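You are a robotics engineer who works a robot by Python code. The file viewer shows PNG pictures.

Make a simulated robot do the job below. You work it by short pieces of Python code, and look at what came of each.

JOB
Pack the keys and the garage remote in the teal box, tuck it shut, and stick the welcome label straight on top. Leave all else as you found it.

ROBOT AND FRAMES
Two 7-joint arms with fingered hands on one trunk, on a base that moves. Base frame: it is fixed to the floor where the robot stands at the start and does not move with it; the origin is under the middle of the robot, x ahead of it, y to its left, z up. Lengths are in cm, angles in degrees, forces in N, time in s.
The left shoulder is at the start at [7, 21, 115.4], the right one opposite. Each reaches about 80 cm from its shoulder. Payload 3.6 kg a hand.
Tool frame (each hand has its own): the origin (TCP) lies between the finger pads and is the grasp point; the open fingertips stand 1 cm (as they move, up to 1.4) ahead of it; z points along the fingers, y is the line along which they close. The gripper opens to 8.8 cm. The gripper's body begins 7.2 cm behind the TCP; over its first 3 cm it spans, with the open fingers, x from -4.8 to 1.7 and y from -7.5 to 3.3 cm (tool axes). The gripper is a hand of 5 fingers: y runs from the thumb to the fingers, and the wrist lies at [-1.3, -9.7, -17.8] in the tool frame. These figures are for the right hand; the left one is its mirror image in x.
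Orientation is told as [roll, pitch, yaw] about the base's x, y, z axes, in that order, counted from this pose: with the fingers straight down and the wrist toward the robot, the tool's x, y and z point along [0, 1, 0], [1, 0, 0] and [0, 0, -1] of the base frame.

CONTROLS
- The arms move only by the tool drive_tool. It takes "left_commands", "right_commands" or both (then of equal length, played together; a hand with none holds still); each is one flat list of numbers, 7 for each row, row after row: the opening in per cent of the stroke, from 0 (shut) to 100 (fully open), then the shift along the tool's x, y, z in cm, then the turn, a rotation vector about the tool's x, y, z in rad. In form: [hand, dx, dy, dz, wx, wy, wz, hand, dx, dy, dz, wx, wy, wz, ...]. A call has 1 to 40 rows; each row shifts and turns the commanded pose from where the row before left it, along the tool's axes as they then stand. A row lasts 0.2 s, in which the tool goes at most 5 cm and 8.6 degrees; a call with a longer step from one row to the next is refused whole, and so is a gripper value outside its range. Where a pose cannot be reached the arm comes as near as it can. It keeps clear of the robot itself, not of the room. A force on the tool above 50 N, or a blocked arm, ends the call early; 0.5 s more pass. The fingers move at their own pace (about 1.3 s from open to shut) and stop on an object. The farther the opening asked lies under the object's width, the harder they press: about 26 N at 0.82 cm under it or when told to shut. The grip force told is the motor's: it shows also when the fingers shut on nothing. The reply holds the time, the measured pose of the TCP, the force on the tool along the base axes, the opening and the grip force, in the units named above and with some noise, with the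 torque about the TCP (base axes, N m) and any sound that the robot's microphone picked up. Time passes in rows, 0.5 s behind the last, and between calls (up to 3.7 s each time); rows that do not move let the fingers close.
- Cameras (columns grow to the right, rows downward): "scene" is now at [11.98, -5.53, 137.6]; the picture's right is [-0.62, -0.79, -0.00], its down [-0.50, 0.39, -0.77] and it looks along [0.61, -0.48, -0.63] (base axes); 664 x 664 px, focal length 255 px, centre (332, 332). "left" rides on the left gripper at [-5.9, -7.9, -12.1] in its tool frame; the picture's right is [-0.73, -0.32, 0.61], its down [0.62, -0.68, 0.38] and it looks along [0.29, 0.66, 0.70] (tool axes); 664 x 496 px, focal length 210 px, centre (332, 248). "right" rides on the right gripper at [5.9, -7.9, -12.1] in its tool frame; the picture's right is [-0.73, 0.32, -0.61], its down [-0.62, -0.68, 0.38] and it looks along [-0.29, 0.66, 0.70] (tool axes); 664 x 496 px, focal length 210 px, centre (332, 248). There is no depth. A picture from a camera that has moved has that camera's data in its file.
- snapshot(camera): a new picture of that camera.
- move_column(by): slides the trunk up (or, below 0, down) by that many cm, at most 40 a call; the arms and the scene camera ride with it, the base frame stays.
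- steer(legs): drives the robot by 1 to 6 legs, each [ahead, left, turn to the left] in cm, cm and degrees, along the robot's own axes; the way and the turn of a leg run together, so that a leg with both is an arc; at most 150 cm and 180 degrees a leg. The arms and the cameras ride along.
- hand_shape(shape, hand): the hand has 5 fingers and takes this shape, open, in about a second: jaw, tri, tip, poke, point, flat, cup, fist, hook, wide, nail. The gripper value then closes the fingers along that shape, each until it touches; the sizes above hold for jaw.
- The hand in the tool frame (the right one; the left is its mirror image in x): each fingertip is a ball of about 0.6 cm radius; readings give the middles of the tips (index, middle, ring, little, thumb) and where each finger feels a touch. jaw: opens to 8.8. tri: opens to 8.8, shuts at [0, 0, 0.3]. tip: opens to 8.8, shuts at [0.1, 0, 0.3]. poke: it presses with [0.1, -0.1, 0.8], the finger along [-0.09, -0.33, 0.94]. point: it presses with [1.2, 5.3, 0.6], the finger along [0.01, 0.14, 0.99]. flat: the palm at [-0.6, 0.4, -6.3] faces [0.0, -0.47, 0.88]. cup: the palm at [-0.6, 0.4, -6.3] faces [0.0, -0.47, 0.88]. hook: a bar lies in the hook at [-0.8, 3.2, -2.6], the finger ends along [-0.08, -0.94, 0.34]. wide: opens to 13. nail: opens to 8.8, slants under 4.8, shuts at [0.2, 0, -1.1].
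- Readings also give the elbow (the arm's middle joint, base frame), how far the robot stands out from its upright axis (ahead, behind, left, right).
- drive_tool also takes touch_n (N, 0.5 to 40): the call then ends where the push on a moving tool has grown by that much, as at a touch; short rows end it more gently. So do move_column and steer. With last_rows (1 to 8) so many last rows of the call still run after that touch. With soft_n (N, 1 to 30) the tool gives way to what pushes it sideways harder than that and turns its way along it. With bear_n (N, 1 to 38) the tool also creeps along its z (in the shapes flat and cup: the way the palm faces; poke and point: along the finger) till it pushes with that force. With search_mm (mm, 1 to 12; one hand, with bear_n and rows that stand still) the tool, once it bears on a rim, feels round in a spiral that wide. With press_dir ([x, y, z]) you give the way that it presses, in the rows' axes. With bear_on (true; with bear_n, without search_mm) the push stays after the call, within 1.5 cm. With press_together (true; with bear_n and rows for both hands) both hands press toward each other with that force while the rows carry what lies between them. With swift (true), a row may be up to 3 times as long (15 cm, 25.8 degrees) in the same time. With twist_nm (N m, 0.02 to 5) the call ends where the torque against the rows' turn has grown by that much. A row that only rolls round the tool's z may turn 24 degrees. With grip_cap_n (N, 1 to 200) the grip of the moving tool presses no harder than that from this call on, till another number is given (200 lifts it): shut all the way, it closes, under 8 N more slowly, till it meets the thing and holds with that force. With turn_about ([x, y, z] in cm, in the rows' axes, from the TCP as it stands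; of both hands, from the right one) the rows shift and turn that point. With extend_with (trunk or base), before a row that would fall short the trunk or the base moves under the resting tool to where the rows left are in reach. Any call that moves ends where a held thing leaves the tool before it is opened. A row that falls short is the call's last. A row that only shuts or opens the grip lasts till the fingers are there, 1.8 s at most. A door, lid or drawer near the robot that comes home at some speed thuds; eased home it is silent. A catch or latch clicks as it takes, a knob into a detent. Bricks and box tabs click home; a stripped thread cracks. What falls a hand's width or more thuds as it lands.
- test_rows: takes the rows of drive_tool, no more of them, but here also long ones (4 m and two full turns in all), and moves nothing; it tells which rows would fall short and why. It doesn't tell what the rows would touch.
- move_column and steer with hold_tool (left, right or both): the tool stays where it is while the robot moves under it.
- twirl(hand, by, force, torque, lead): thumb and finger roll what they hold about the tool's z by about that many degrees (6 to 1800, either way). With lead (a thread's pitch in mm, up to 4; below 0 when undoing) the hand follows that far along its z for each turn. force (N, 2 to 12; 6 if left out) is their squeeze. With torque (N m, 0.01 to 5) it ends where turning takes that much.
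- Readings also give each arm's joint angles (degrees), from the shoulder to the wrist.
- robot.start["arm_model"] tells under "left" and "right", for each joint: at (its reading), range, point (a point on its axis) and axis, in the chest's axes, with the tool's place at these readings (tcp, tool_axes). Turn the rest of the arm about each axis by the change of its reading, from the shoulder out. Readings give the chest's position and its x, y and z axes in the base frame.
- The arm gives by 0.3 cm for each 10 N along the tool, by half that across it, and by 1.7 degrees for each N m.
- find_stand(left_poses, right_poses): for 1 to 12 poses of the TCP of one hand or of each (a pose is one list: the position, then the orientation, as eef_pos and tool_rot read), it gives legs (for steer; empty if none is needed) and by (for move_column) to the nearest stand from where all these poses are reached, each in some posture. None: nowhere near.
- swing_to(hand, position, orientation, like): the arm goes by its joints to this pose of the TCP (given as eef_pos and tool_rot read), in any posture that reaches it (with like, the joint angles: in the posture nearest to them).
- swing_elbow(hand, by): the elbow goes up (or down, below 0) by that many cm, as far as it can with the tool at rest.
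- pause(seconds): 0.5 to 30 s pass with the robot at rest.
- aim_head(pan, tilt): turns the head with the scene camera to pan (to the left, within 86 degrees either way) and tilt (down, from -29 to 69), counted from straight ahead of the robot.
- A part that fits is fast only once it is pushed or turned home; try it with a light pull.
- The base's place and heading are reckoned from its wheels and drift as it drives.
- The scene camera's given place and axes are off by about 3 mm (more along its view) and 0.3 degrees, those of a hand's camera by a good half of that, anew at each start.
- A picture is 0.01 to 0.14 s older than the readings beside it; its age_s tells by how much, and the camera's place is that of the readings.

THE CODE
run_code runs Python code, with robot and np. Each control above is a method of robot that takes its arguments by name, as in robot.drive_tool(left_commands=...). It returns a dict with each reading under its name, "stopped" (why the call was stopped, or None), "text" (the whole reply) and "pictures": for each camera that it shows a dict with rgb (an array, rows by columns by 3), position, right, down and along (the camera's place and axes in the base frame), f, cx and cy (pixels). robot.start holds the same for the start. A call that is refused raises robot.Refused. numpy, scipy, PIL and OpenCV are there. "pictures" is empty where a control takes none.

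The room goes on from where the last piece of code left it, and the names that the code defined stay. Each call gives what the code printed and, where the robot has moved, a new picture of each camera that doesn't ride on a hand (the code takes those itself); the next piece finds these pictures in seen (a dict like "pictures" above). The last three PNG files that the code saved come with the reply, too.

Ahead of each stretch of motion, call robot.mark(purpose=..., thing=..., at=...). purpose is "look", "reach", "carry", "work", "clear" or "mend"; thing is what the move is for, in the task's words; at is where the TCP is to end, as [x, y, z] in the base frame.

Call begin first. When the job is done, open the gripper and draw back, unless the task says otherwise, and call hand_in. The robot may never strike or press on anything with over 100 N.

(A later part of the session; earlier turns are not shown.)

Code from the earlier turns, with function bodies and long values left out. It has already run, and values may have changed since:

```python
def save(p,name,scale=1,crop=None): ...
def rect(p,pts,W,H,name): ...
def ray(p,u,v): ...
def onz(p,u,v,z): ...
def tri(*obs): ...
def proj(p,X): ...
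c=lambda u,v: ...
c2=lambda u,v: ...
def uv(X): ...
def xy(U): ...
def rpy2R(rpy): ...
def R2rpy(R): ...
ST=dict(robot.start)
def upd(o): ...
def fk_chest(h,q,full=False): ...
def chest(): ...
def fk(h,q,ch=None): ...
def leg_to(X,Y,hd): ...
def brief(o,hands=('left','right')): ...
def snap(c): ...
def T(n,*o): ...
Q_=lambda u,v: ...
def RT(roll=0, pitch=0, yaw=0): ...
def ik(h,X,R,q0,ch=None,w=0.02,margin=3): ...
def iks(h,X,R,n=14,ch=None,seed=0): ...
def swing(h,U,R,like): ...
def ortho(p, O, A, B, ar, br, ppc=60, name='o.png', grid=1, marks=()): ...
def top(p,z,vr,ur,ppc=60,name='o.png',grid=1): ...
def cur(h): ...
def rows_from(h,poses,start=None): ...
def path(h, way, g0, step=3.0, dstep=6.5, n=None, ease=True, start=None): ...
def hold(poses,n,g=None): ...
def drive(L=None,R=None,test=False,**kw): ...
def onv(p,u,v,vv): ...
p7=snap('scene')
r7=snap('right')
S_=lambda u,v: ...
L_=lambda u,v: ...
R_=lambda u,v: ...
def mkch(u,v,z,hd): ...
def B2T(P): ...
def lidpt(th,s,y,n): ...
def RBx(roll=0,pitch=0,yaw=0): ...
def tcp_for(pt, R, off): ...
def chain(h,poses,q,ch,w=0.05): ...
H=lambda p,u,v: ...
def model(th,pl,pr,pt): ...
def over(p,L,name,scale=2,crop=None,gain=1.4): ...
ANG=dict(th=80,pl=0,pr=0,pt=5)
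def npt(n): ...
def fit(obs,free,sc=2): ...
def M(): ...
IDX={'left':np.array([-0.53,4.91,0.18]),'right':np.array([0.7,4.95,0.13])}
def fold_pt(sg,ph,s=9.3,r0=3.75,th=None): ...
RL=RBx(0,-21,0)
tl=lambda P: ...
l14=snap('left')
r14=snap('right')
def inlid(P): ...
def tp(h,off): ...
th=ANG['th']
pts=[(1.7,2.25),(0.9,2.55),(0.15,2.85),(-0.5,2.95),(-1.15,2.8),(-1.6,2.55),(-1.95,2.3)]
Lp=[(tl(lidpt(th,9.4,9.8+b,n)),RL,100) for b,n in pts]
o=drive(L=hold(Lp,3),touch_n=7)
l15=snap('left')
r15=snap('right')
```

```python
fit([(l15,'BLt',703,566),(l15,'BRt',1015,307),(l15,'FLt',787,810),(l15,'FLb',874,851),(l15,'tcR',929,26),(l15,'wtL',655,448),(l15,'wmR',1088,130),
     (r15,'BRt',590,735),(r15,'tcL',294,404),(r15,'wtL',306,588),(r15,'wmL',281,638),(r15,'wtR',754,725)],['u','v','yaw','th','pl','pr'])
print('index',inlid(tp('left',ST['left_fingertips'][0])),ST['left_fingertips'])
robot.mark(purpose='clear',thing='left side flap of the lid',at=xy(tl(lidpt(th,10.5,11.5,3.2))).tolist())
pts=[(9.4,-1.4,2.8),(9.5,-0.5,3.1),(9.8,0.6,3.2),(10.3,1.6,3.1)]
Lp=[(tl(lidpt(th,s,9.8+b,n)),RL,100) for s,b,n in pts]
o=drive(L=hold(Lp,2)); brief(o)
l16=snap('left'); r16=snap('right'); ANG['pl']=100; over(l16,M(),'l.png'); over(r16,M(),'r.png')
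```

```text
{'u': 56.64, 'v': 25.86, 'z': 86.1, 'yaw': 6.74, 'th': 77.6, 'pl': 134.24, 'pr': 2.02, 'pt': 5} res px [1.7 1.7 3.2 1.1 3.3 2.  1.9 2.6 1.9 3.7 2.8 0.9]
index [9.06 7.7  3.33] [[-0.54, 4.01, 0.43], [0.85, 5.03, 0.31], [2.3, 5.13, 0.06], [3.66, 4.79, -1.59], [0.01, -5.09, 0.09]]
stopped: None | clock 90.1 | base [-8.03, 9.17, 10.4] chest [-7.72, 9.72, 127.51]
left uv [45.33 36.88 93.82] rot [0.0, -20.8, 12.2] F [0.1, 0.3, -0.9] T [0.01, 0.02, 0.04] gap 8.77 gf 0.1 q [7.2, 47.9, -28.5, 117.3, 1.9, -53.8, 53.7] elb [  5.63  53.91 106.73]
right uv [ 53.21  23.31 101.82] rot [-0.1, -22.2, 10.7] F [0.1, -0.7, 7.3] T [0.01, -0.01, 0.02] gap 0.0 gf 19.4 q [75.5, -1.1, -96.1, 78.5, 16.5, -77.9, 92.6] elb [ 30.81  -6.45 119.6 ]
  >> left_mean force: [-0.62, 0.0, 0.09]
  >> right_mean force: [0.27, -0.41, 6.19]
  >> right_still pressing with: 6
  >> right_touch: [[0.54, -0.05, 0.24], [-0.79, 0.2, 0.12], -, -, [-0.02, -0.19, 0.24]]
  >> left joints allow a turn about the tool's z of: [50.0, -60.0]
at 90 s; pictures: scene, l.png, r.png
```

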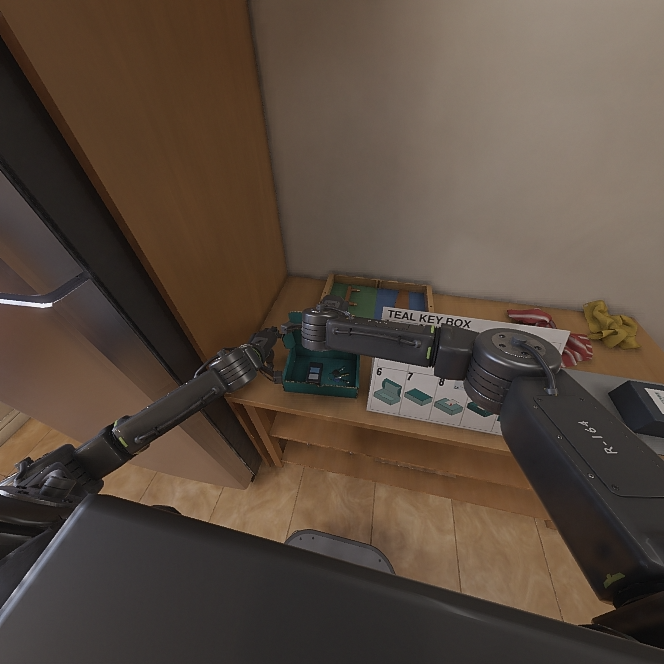

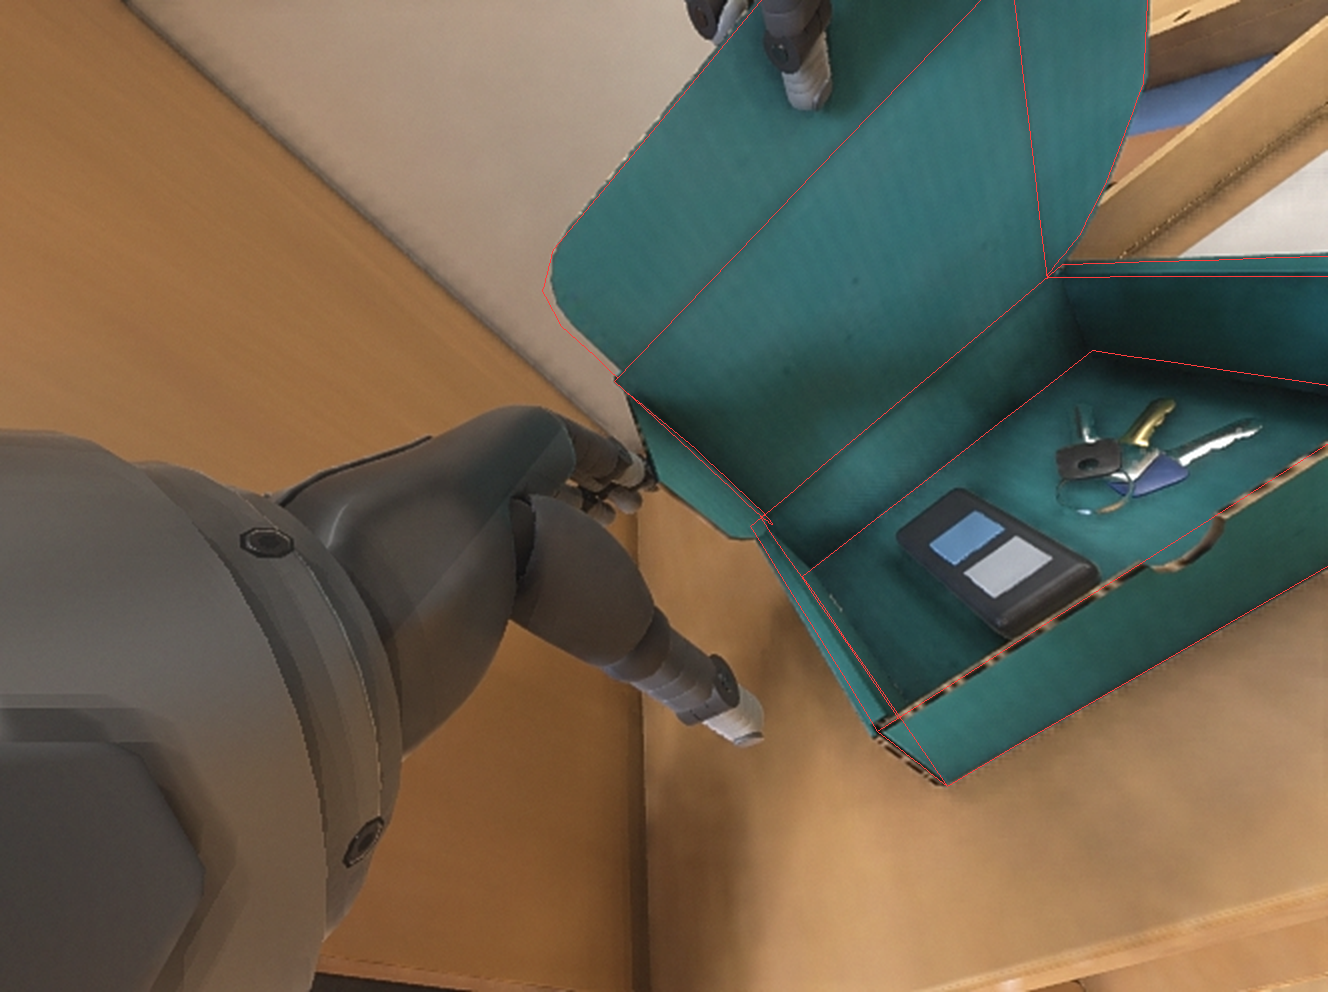

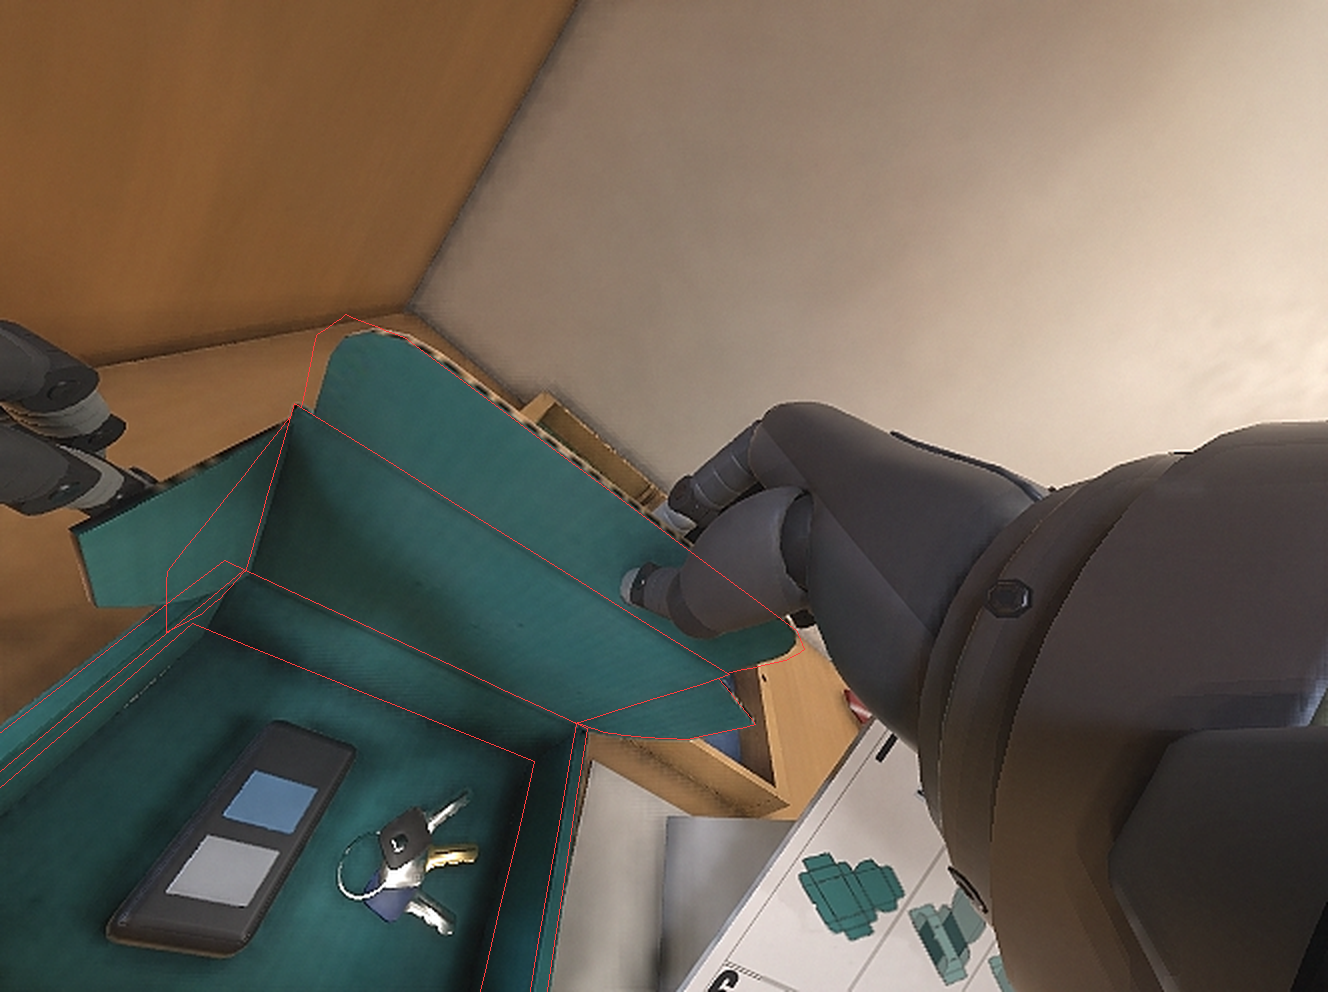

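```python
fit([(l16,'wtL',657,481),(l16,'wmL',728,540),(r16,'wtL',71,529),(r16,'wmL',97,607)],['pl'])
robot.mark(purpose='work',thing='left side flap of the lid',at=xy(tl(lidpt(th,9.0,6.6,0.7))).tolist())
th=ANG['th']
seq=[(9.8,0.6,3.0,-22),(9.4,-0.5,2.9,-24),(9.2,-1.4,2.6,-27),(9.0,-2.2,2.1,-30),(9.0,-2.8,1.5,-33),(9.0,-3.1,1.0,-34),(9.0,-3.2,0.65,-35)]
Lp=[(tcp_for(lidpt(th,s,9.8+b,n),RBx(0,pi,-3),IDX['left']),RBx(0,pi,-3),100) for s,b,n,pi in seq]
print(drive(L=Lp,test=True)['text'].split('\n')[0])
o=drive(L=hold(Lp,3),touch_n=9); brief(o)
print('tips',[inlid(tp('left',t)) for t in ST['left_fingertips']])
l17=snap('left'); r17=snap('right'); ANG['pl']=170; over(l17,M(),'l.png'); over(r17,M(),'r.png')
```

```text
{'u': 56.64, 'v': 25.86, 'z': 86.1, 'yaw': 6.74, 'th': 77.6, 'pl': 76.32, 'pr': 2.02, 'pt': 5} res px [1.  1.1 1.6 2.6]
every row is in reach
stopped: None | clock 94.0 | base [-8.03, 9.16, 10.4] chest [-7.68, 9.67, 127.6]
left uv [49.15 32.3  92.11] rot [0.2, -35.2, 13.2] F [-1.7, 0.5, -1.1] T [-0.01, 0.0, -0.04] gap 8.78 gf 0.1 q [5.3, 31.9, -28.7, 107.2, -26.3, -42.4, 61.0] elb [  5.43  47.23 101.12]
right uv [ 53.34  23.18 101.81] rot [-0.1, -22.3, 10.5] F [1.7, 0.0, 6.6] T [-0.01, -0.02, -0.03] gap 0.0 gf 19.8 q [75.4, -1.3, -96.1, 78.1, 16.4, -77.8, 92.6] elb [ 30.42  -6.38 119.37]
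  >> left_mean force: [-2.17, -0.94, -1.21]
  >> left_touch: [[-0.91, 5.64, 0.46], -, -, -, -]
  >> right_mean force: [2.06, -0.55, 5.57]
  >> right_still pressing with: 6
  >> right_touch: [[0.92, 0.1, 0.39], [-0.78, 0.18, 0.23], -, -, [0.06, -0.25, 0.24]]
  >> left joints allow a turn about the tool's z of: [100.0, -80.0]
tips [array([9.06, 6.57, 0.67]), array([8.96, 7.9 , 0.44]), array([9.22, 9.35, 0.38]), array([10.6 , 10.76,  1.26]), array([5.25, 7.5 , 9.89])]
at 94 s; pictures: scene, l.png, r.png
```

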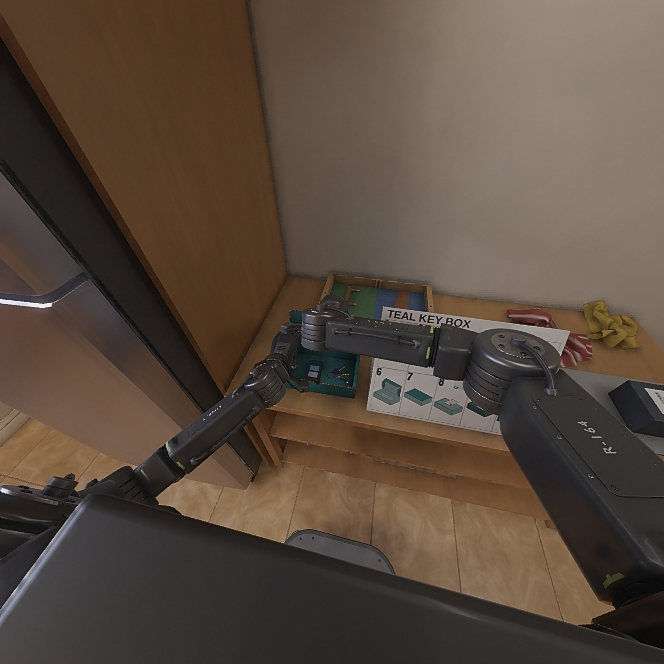

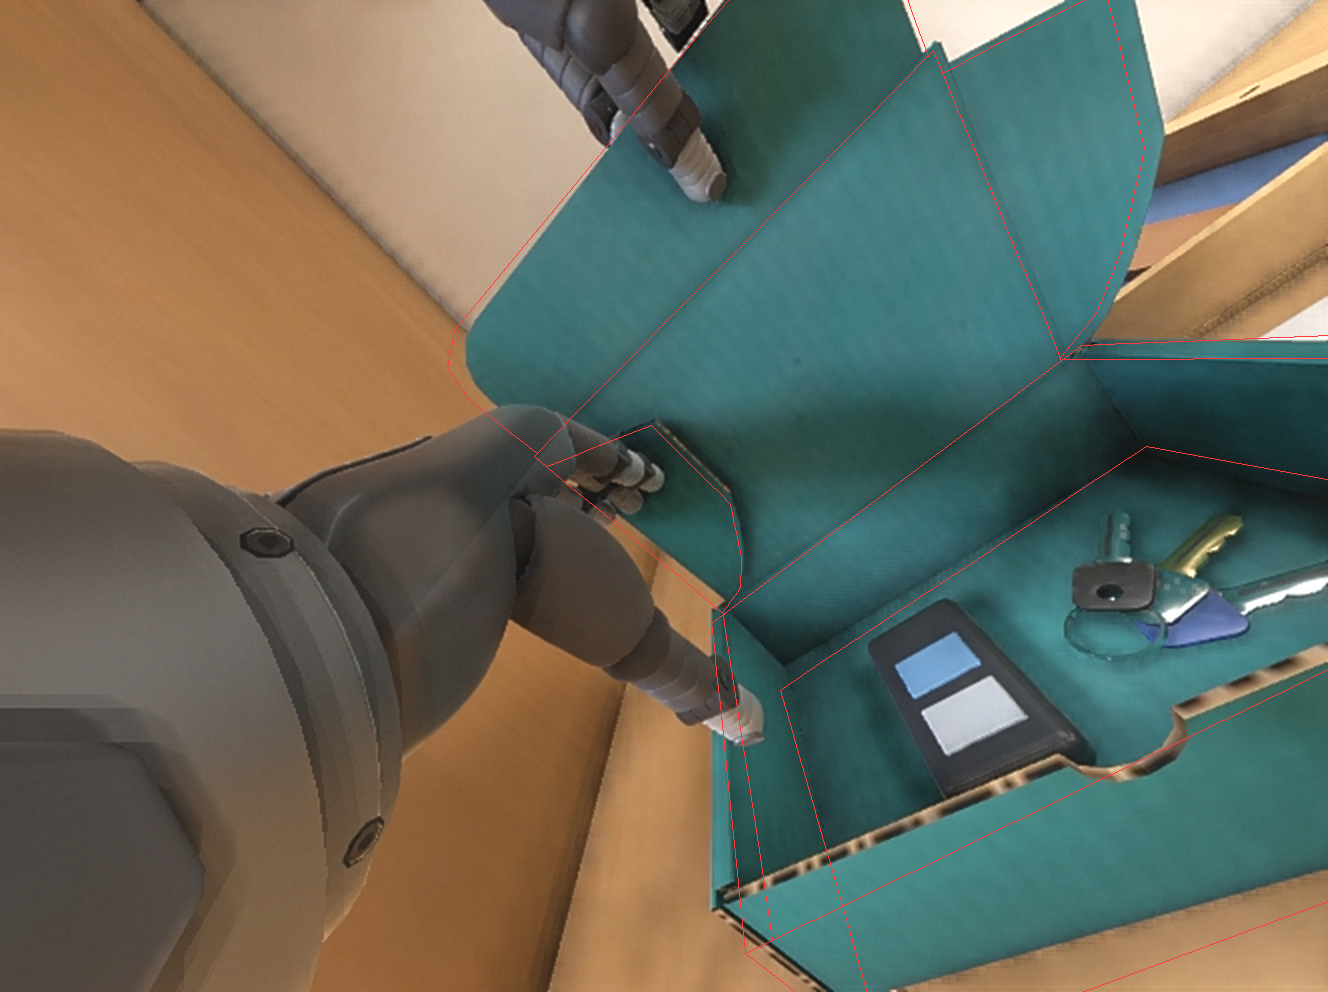

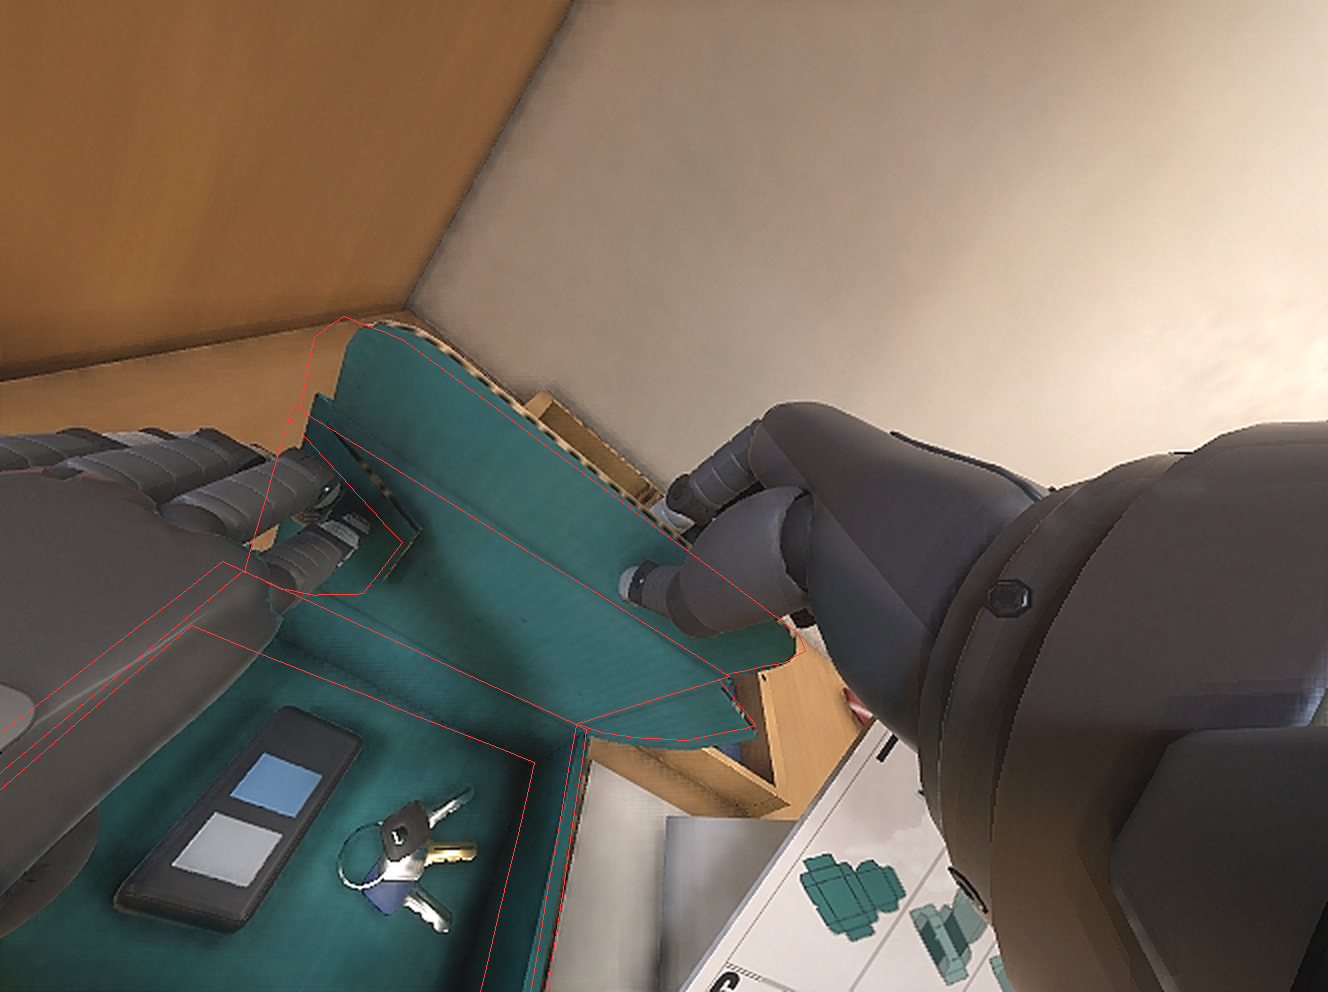

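```python
fit([(l17,'BLt',711,608),(l17,'BRt',1093,342),(l17,'FLt',711,908),(l17,'tcR',938,40),(l17,'wtL',657,419),(l17,'wmL',732,492),(l17,'wmR',1165,131),
     (r17,'BRt',591,738),(r17,'tcL',316,393),(r17,'wtL',422,535),(r17,'wtR',754,733)],['u','v','yaw','th','pl','pr'])
print('tips',[inlid(tp('left',t)) for t in ST['left_fingertips']])
th=ANG['th']
robot.mark(purpose='clear',thing='left side flap of the lid',at=xy(tl(lidpt(th,12.5,11.0,4.0))).tolist())
seq=[(9.0,-2.7,1.8,-34),(9.2,-1.9,2.8,-32),(9.5,-0.8,3.4,-30),(10.2,0.4,3.7,-27),(11.3,1.3,3.9,-25),(12.5,1.6,4.0,-24)]
Lp=[(tcp_for(lidpt(th,s,9.8+b,n),RBx(0,pi,0),IDX['left']),RBx(0,pi,0),100) for s,b,n,pi in seq]
o=drive(L=hold(Lp,2)); brief(o)
l18=snap('left'); r18=snap('right'); ANG['pl']=100; over(l18,M(),'l.png'); over(r18,M(),'r.png')
```

```text
{'u': 57.03, 'v': 25.67, 'z': 86.1, 'yaw': 2.68, 'th': 77.47, 'pl': 173.0, 'pr': 0.54, 'pt': 5} res px [1.3 1.9 3.6 1.1 1.6 1.4 2.9 1.  0.7 3.9 2.3]
tips [array([9.25, 6.58, 1.47]), array([9.17, 7.92, 1.34]), array([9.45, 9.37, 1.37]), array([10.85, 10.7 ,  2.35]), array([ 5.46,  6.93, 10.75])]
stopped: None | clock 95.8 | base [-8.03, 9.17, 10.4] chest [-7.68, 9.7, 127.63]
left uv [45.47 37.13 95.7 ] rot [-0.5, -24.0, 12.4] F [-1.0, -0.2, 0.1] T [0.02, -0.01, 0.0] gap 8.66 gf 0.1 q [6.2, 49.4, -27.3, 119.4, -0.3, -52.7, 56.1] elb [  5.06  54.2  107.17]
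right uv [ 53.31  23.2  101.79] rot [-0.2, -22.3, 10.6] F [0.5, -1.9, 6.8] T [0.03, 0.01, -0.05] gap 0.0 gf 20.2 q [75.4, -1.2, -96.1, 78.1, 16.4, -77.8, 92.6] elb [ 30.42  -6.38 119.37]
  >> left_mean force: [-0.58, -0.26, -0.03]
  >> right_mean force: [0.71, -2.14, 6.51]
  >> right_still pressing with: 6
  >> right_touch: [[0.75, 0.04, 0.47], [-0.48, 0.01, 0.21], -, -, [0.06, -0.27, 0.35]]
  >> left joints allow a turn about the tool's z of: [50.0, -60.0]
at 96 s; pictures: scene, l.png, r.png
```

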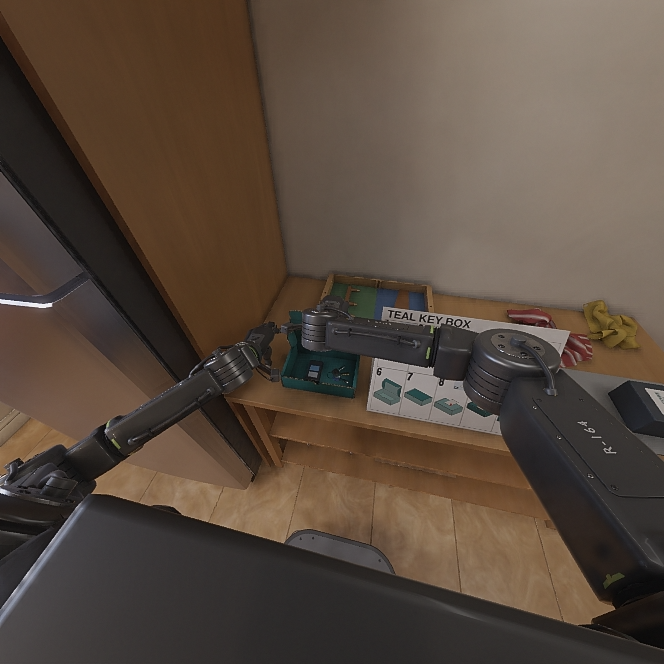

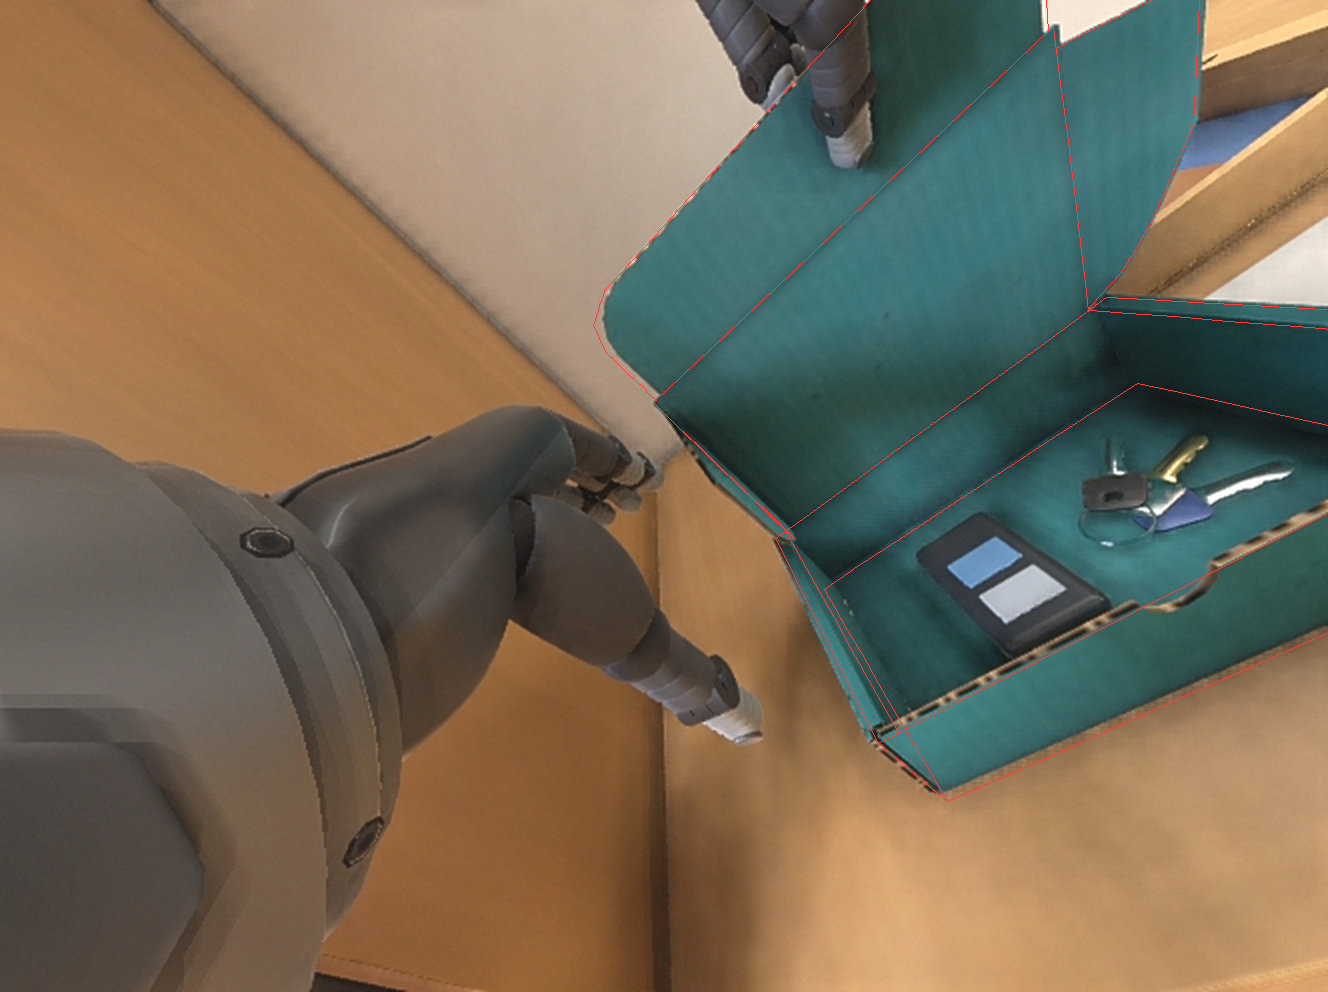

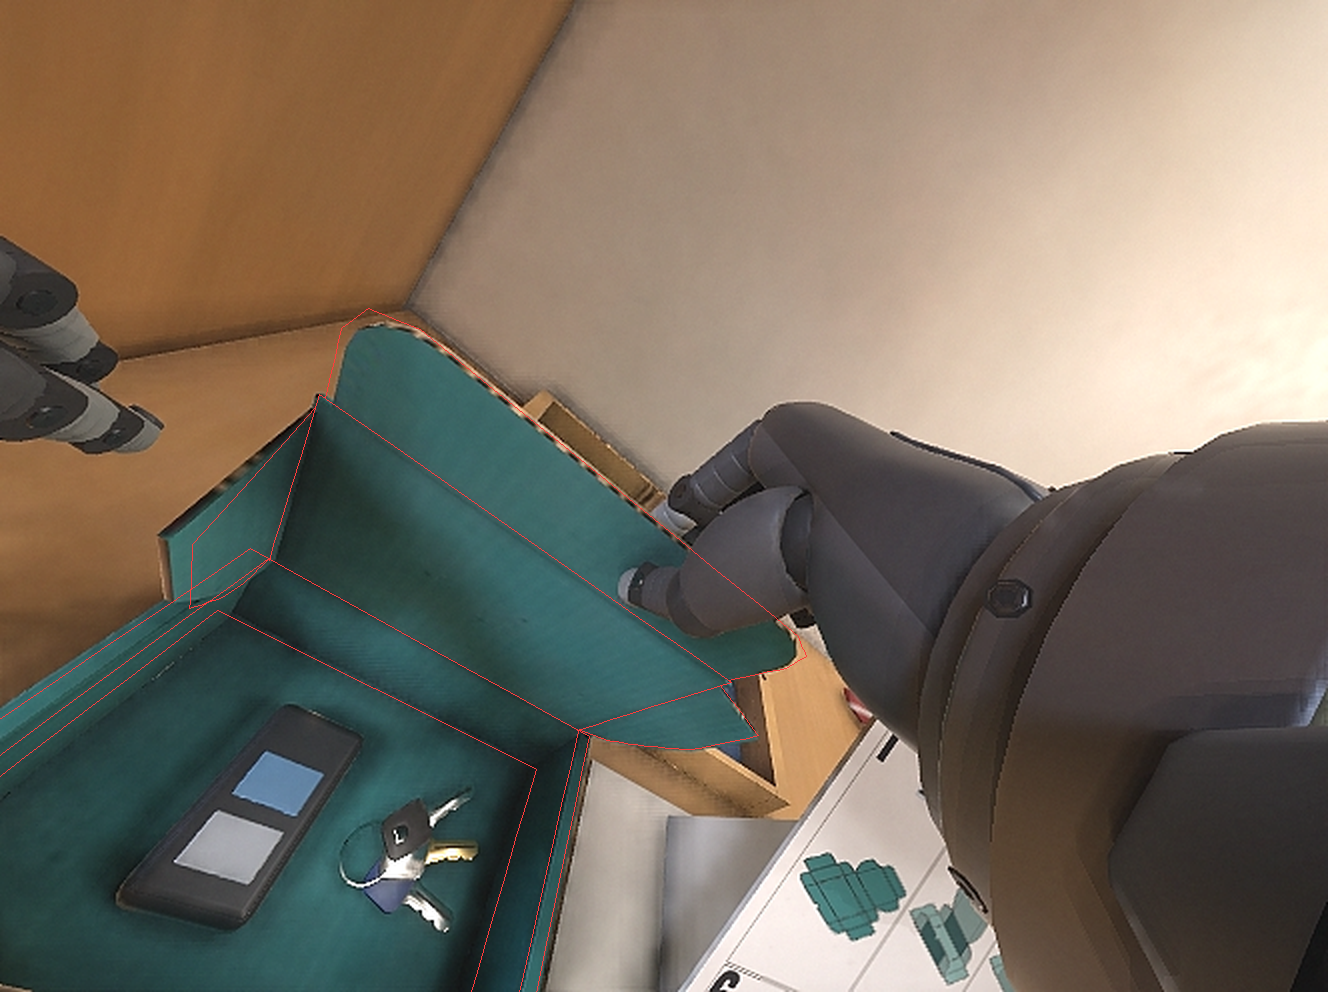

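```python
fit([(l18,'BLt',776,538),(l18,'BRt',1106,294),(l18,'FLt',867,741),(l18,'FLb',942,794),(l18,'tcR',1056,24),(l18,'tcL',653,400),(l18,'wmR',1198,124),
     (r18,'BRt',591,738),(r18,'tcL',316,393),(r18,'wtL',163,534),(r18,'wmL',170,602),(r18,'wtR',754,733)],['u','v','yaw','th','pl','pr'])
robot.mark(purpose='clear',thing='lid of the teal box',at=xy([45,17.5,95.5]).tolist())
U,R=cur('right'); zt=uv(R[:,2])
Rp=[(U+[0,0,0.15],R,20),(U+[0.3,0,0.3],R,40),(U+[0.5,0,0.5],R,55),(U+[0.5,0,1.2],R,62)]
Rp+=path('right',[(U+[-0.4,-0.3,3.2],RBx(0,-24,0),70),(U+[-4.5,-2.5,2.4],RBx(0,-25,0),90),([45.8,18.3,99],RBx(0,-25,0),100),([45,17.5,95.5],RBx(0,-24,0),100)],62,step=2.0,start=Rp[-1][:2])
print(drive(R=Rp,test=True)['text'].split('\n')[0])
o=drive(R=Rp); brief(o,['right'])
l19=snap('left'); r19=snap('right'); ANG['th']=86;ANG['pt']=2; over(l19,M(),'l.png'); over(r19,M(),'r.png')
```

```text
{'u': 57.15, 'v': 25.69, 'z': 86.1, 'yaw': 2.38, 'th': 76.62, 'pl': 92.74, 'pr': 0.58, 'pt': 5} res px [1.1 1.6 2.5 1.3 0.9 1.7 1.7 1.  0.6 0.6 1.4 2.5]
every row is in reach
stopped: None | clock 99.3 | base [-8.03, 9.17, 10.4] chest [-7.66, 9.7, 127.75]
right uv [45.02 17.62 95.06] rot [0.4, -24.0, 12.1] F [0.1, -0.5, -0.2] T [0.03, -0.01, 0.0] gap 8.16 gf 0.0 q [90.3, -1.0, -129.3, 100.3, 21.7, -80.6, 129.6] elb [ 31.49  -6.93 125.94]
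  >> right joints allow a turn about the tool's z of: [50.0, -220.0]
at 101 s; pictures: scene, l.png, r.png
```

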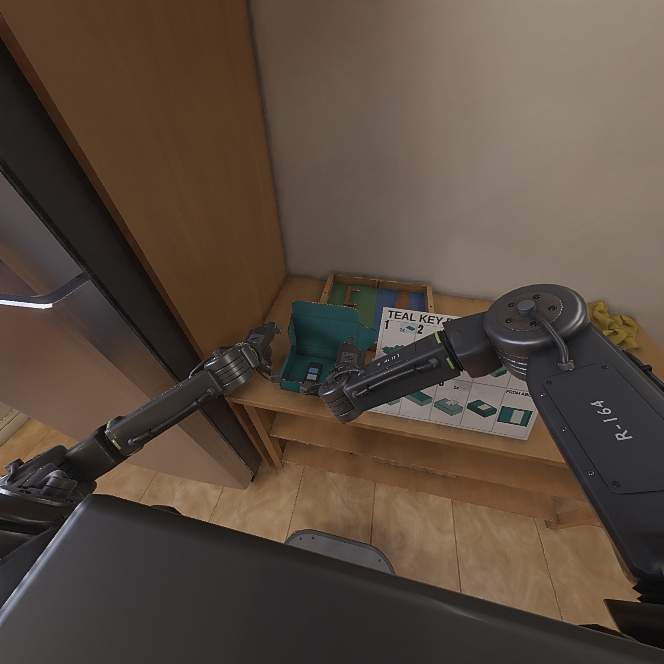

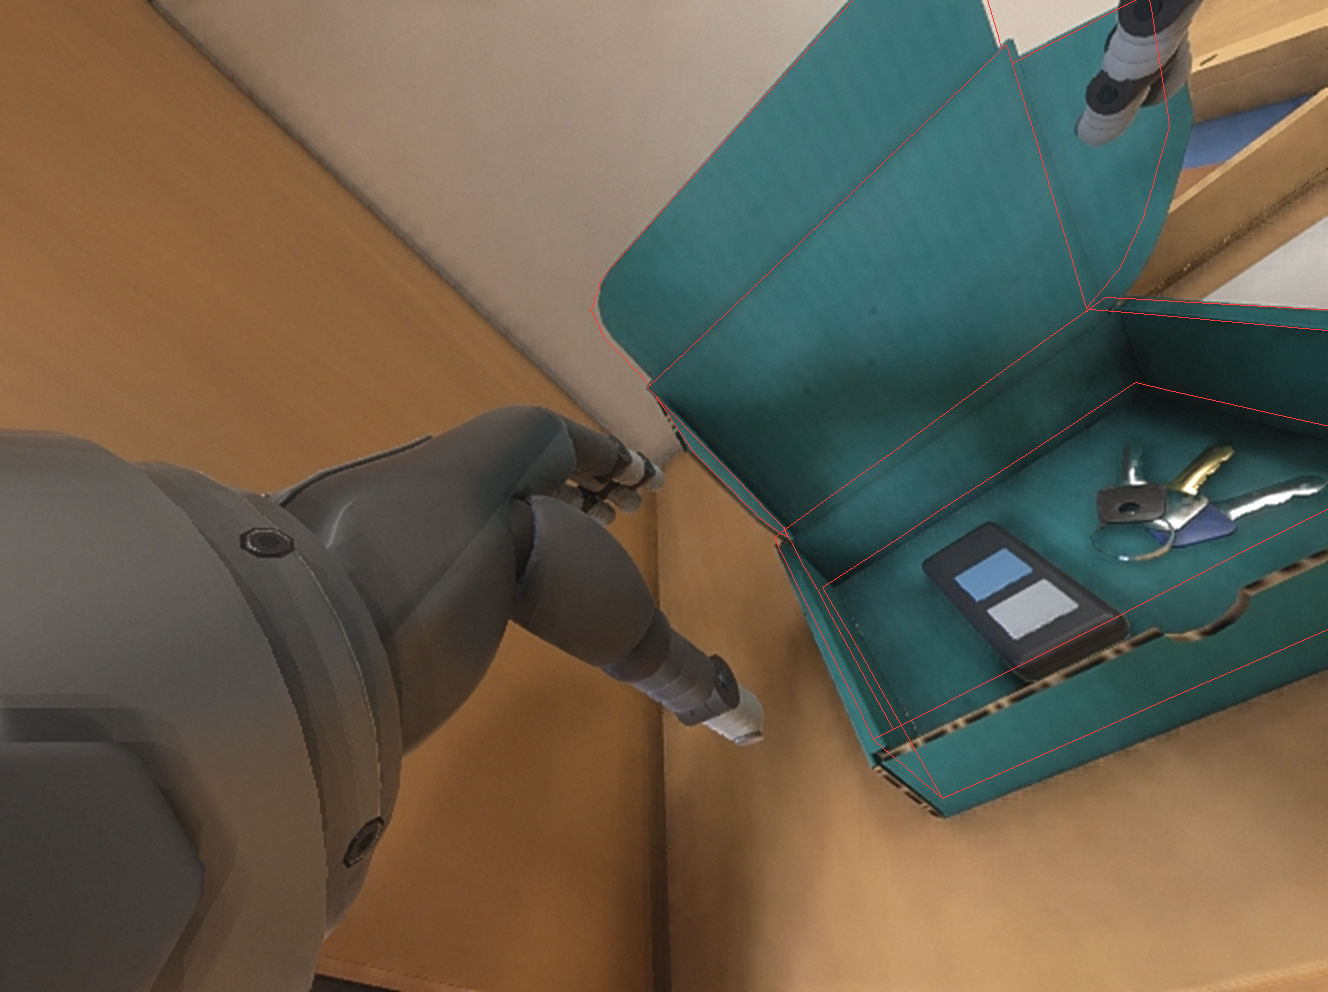

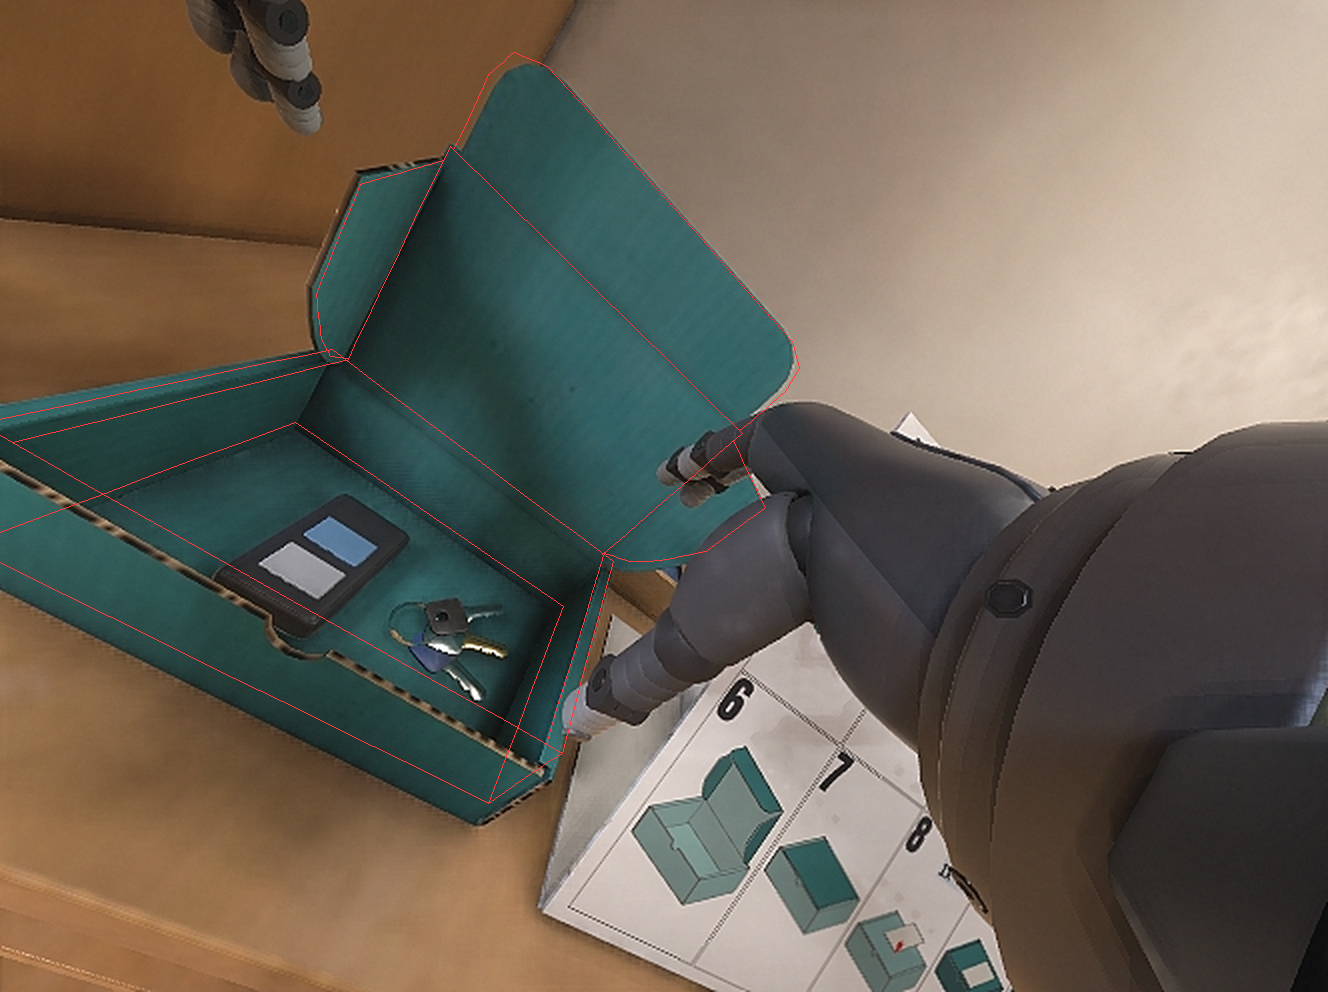

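```python
fit([(l19,'BLt',775,545),(l19,'BRt',1134,298),(l19,'FLt',868,765),(l19,'FLb',944,819),(l19,'tcR',1011,38),(l19,'tcL',645,384),(l19,'wmR',1194,118),
     (r19,'BLt',322,350),(r19,'tcL',449,143),(r19,'wtL',360,172),(r19,'wmL',311,290),(r19,'FRt',553,779),(r19,'FRb',480,826)],['u','v','yaw','th','pl'])
T('sheet tl',(r19,910/2,412/2),(p7,383.2,306.2)); T('sheet bl',(r19,541/2,909/2),(r7,291/2,430/2))
th=ANG['th']; RH=RBx(0,-29,0)
G=lidpt(th,16.1,3.3,0.9); print(G)
Lp=path('left',[([47.5,34.5,101.5],RBx(0,-28,0),80),([50.8,31,104.6],RH,65),(G+[-0.9,0,3.3],RH,58),(G,RH,48)],100,step=2.2)
print(drive(L=Lp,test=True)['text'].split('\n')[0])
q=ST['left_joint angles']
for U,R,g in Lp:
    q,e,a=ik('left',xy(U),R,q,w=0.05); pts=fk('left',q)[2]
    print(U,'finger',U+uv(R@np.array([0,0.6+0.044*g,0.3])),q.round(0),uv(pts[3]).round(0),uv(pts[5]).round(0))
print(lidpt(th,18.5,3,0))
```

```text
{'u': 56.19, 'v': 25.66, 'z': 86.1, 'yaw': 1.14, 'th': 89.73, 'pl': 93.08, 'pr': 0.58, 'pt': 2} res px [0.8 1.9 3.  0.2 0.7 1.2 1.2 0.5 1.3 1.1 1.3 1.5 2.8]
sheet tl [ 56.16  10.5  106.58] [0.04 0.04]
sheet bl [40.97 10.29 80.5 ] [0.03 0.03]
[ 55.15  28.94 102.2 ]
every row is in reach
[45.64 36.9  96.47] finger [50.22 37.11 98.23] [  7.  49. -27. 120.   0. -54.  55.] [  6.  54. 107.] [ 29.  38. 109.]
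[46.   36.38 97.97] finger [50.36 36.55 99.71] [  9.  49. -28. 121.   1. -55.  55.] [  6.  54. 107.] [ 30.  37. 110.]
[46.58 35.62 99.66] finger [ 50.69  35.75 101.37] [ 11.  48. -28. 122.   1. -57.  54.] [  7.  54. 107.] [ 30.  36. 111.]
[ 47.29  34.76 101.13] finger [ 51.14  34.85 102.81] [ 14.  47. -29. 123.   2. -59.  52.] [  8.  54. 107.] [ 30.  36. 112.]
[ 48.12  33.75 102.4 ] finger [ 51.75  33.82 104.01] [ 17.  45. -30. 123.   2. -61.  51.] [  9.  53. 107.] [ 31.  35. 113.]
[ 49.2   32.52 103.55] finger [ 52.62  32.58 105.07] [ 20.  43. -31. 122.   2. -63.  50.] [ 11.  52. 106.] [ 32.  33. 115.]
[ 50.45  31.29 104.43] finger [ 53.67  31.36 105.87] [ 24.  40. -32. 120.   2. -65.  49.] [ 13.  51. 106.] [ 33.  32. 115.]
[ 52.02  30.11 105.03] finger [ 55.1   30.18 106.39] [ 27.  37. -34. 117.   2. -66.  47.] [ 14.  49. 106.] [ 35.  31. 116.]
[ 53.79  29.08 105.45] finger [ 56.75  29.14 106.74] [ 31.  34. -35. 113.   2. -66.  46.] [ 16.  48. 106.] [ 37.  30. 116.]
[ 54.68  28.94 105.04] finger [ 57.45  29.   106.23] [ 31.  33. -35. 111.   2. -65.  46.] [ 16.  47. 106.] [ 38.  30. 116.]
[ 55.09  28.94 103.31] finger [ 57.69  28.99 104.41] [ 30.  32. -36. 108.  -0. -62.  47.] [ 16.  47. 106.] [ 38.  30. 114.]
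[ 55.15  28.94 102.2 ] finger [ 57.67  28.99 103.25] [ 29.  32. -36. 107.  -1. -60.  47.] [ 16.  47. 105.] [ 38.  30. 113.]
[ 56.05  28.66 104.6 ]
at 103 s; pictures: scene
```

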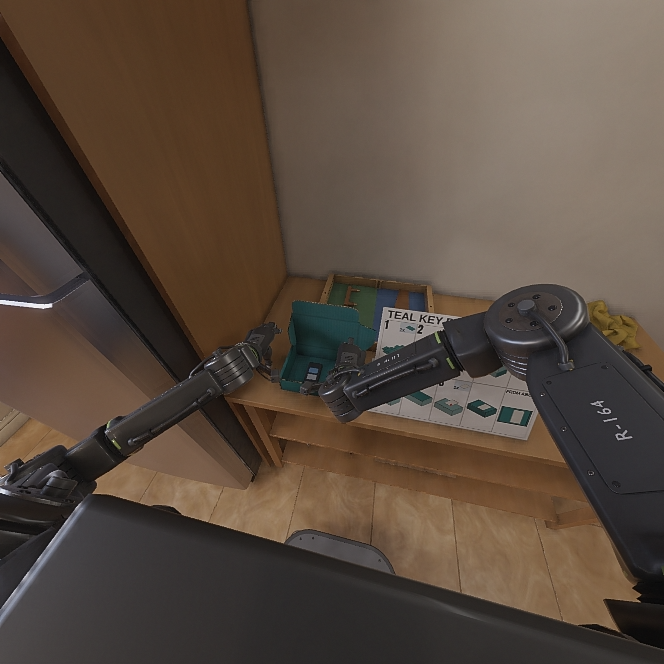

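```python
robot.mark(purpose='reach',thing='lid of the teal box',at=xy(G).tolist())
o=drive(L=Lp); brief(o,['left'])
if not o['stopped']:
    U,R=cur('left'); o=drive(L=[(U,R,0)]*2,grip_cap_n=20); brief(o,['left'])
l20=snap('left'); r20=snap('right'); ANG['pt']=15; over(l20,M(),'l.png'); over(r20,M(),'r.png')
```

```text
stopped: None | clock 106.5 | base [-8.03, 9.17, 10.4] chest [-7.63, 9.67, 127.7]
left uv [ 55.02  28.94 101.84] rot [0.1, -29.0, 10.7] F [1.0, -0.3, 0.3] T [0.0, 0.01, 0.02] gap 4.17 gf 0.0 q [28.6, 32.3, -36.0, 107.8, -1.5, -60.3, 47.7] elb [ 15.05  46.85 105.56]
  >> left joints allow a turn about the tool's z of: [230.0, -40.0]
stopped: None | clock 109.9 | base [-8.03, 9.17, 10.4] chest [-7.63, 9.68, 127.7]
left uv [ 55.12  28.74 101.92] rot [0.2, -28.7, 10.6] F [0.2, 1.0, -0.1] T [0.03, 0.12, -0.05] gap 0.0 gf 19.7 q [28.9, 32.1, -36.2, 107.5, -1.3, -60.5, 47.5] elb [ 15.52  46.72 105.18]
  >> left_mean force: [-0.11, 0.03, 0.12]
  >> left_touch: [[-0.5, -0.03, 0.25], [0.75, -0.08, 0.1], [2.32, -0.19, -0.08], -, [-0.02, -0.36, 0.34]]
  >> right_mean force: [-0.02, -0.06, 0.05]
  >> left joints allow a turn about the tool's z of: [230.0, -40.0]
at 111 s; pictures: scene, l.png, r.png
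```

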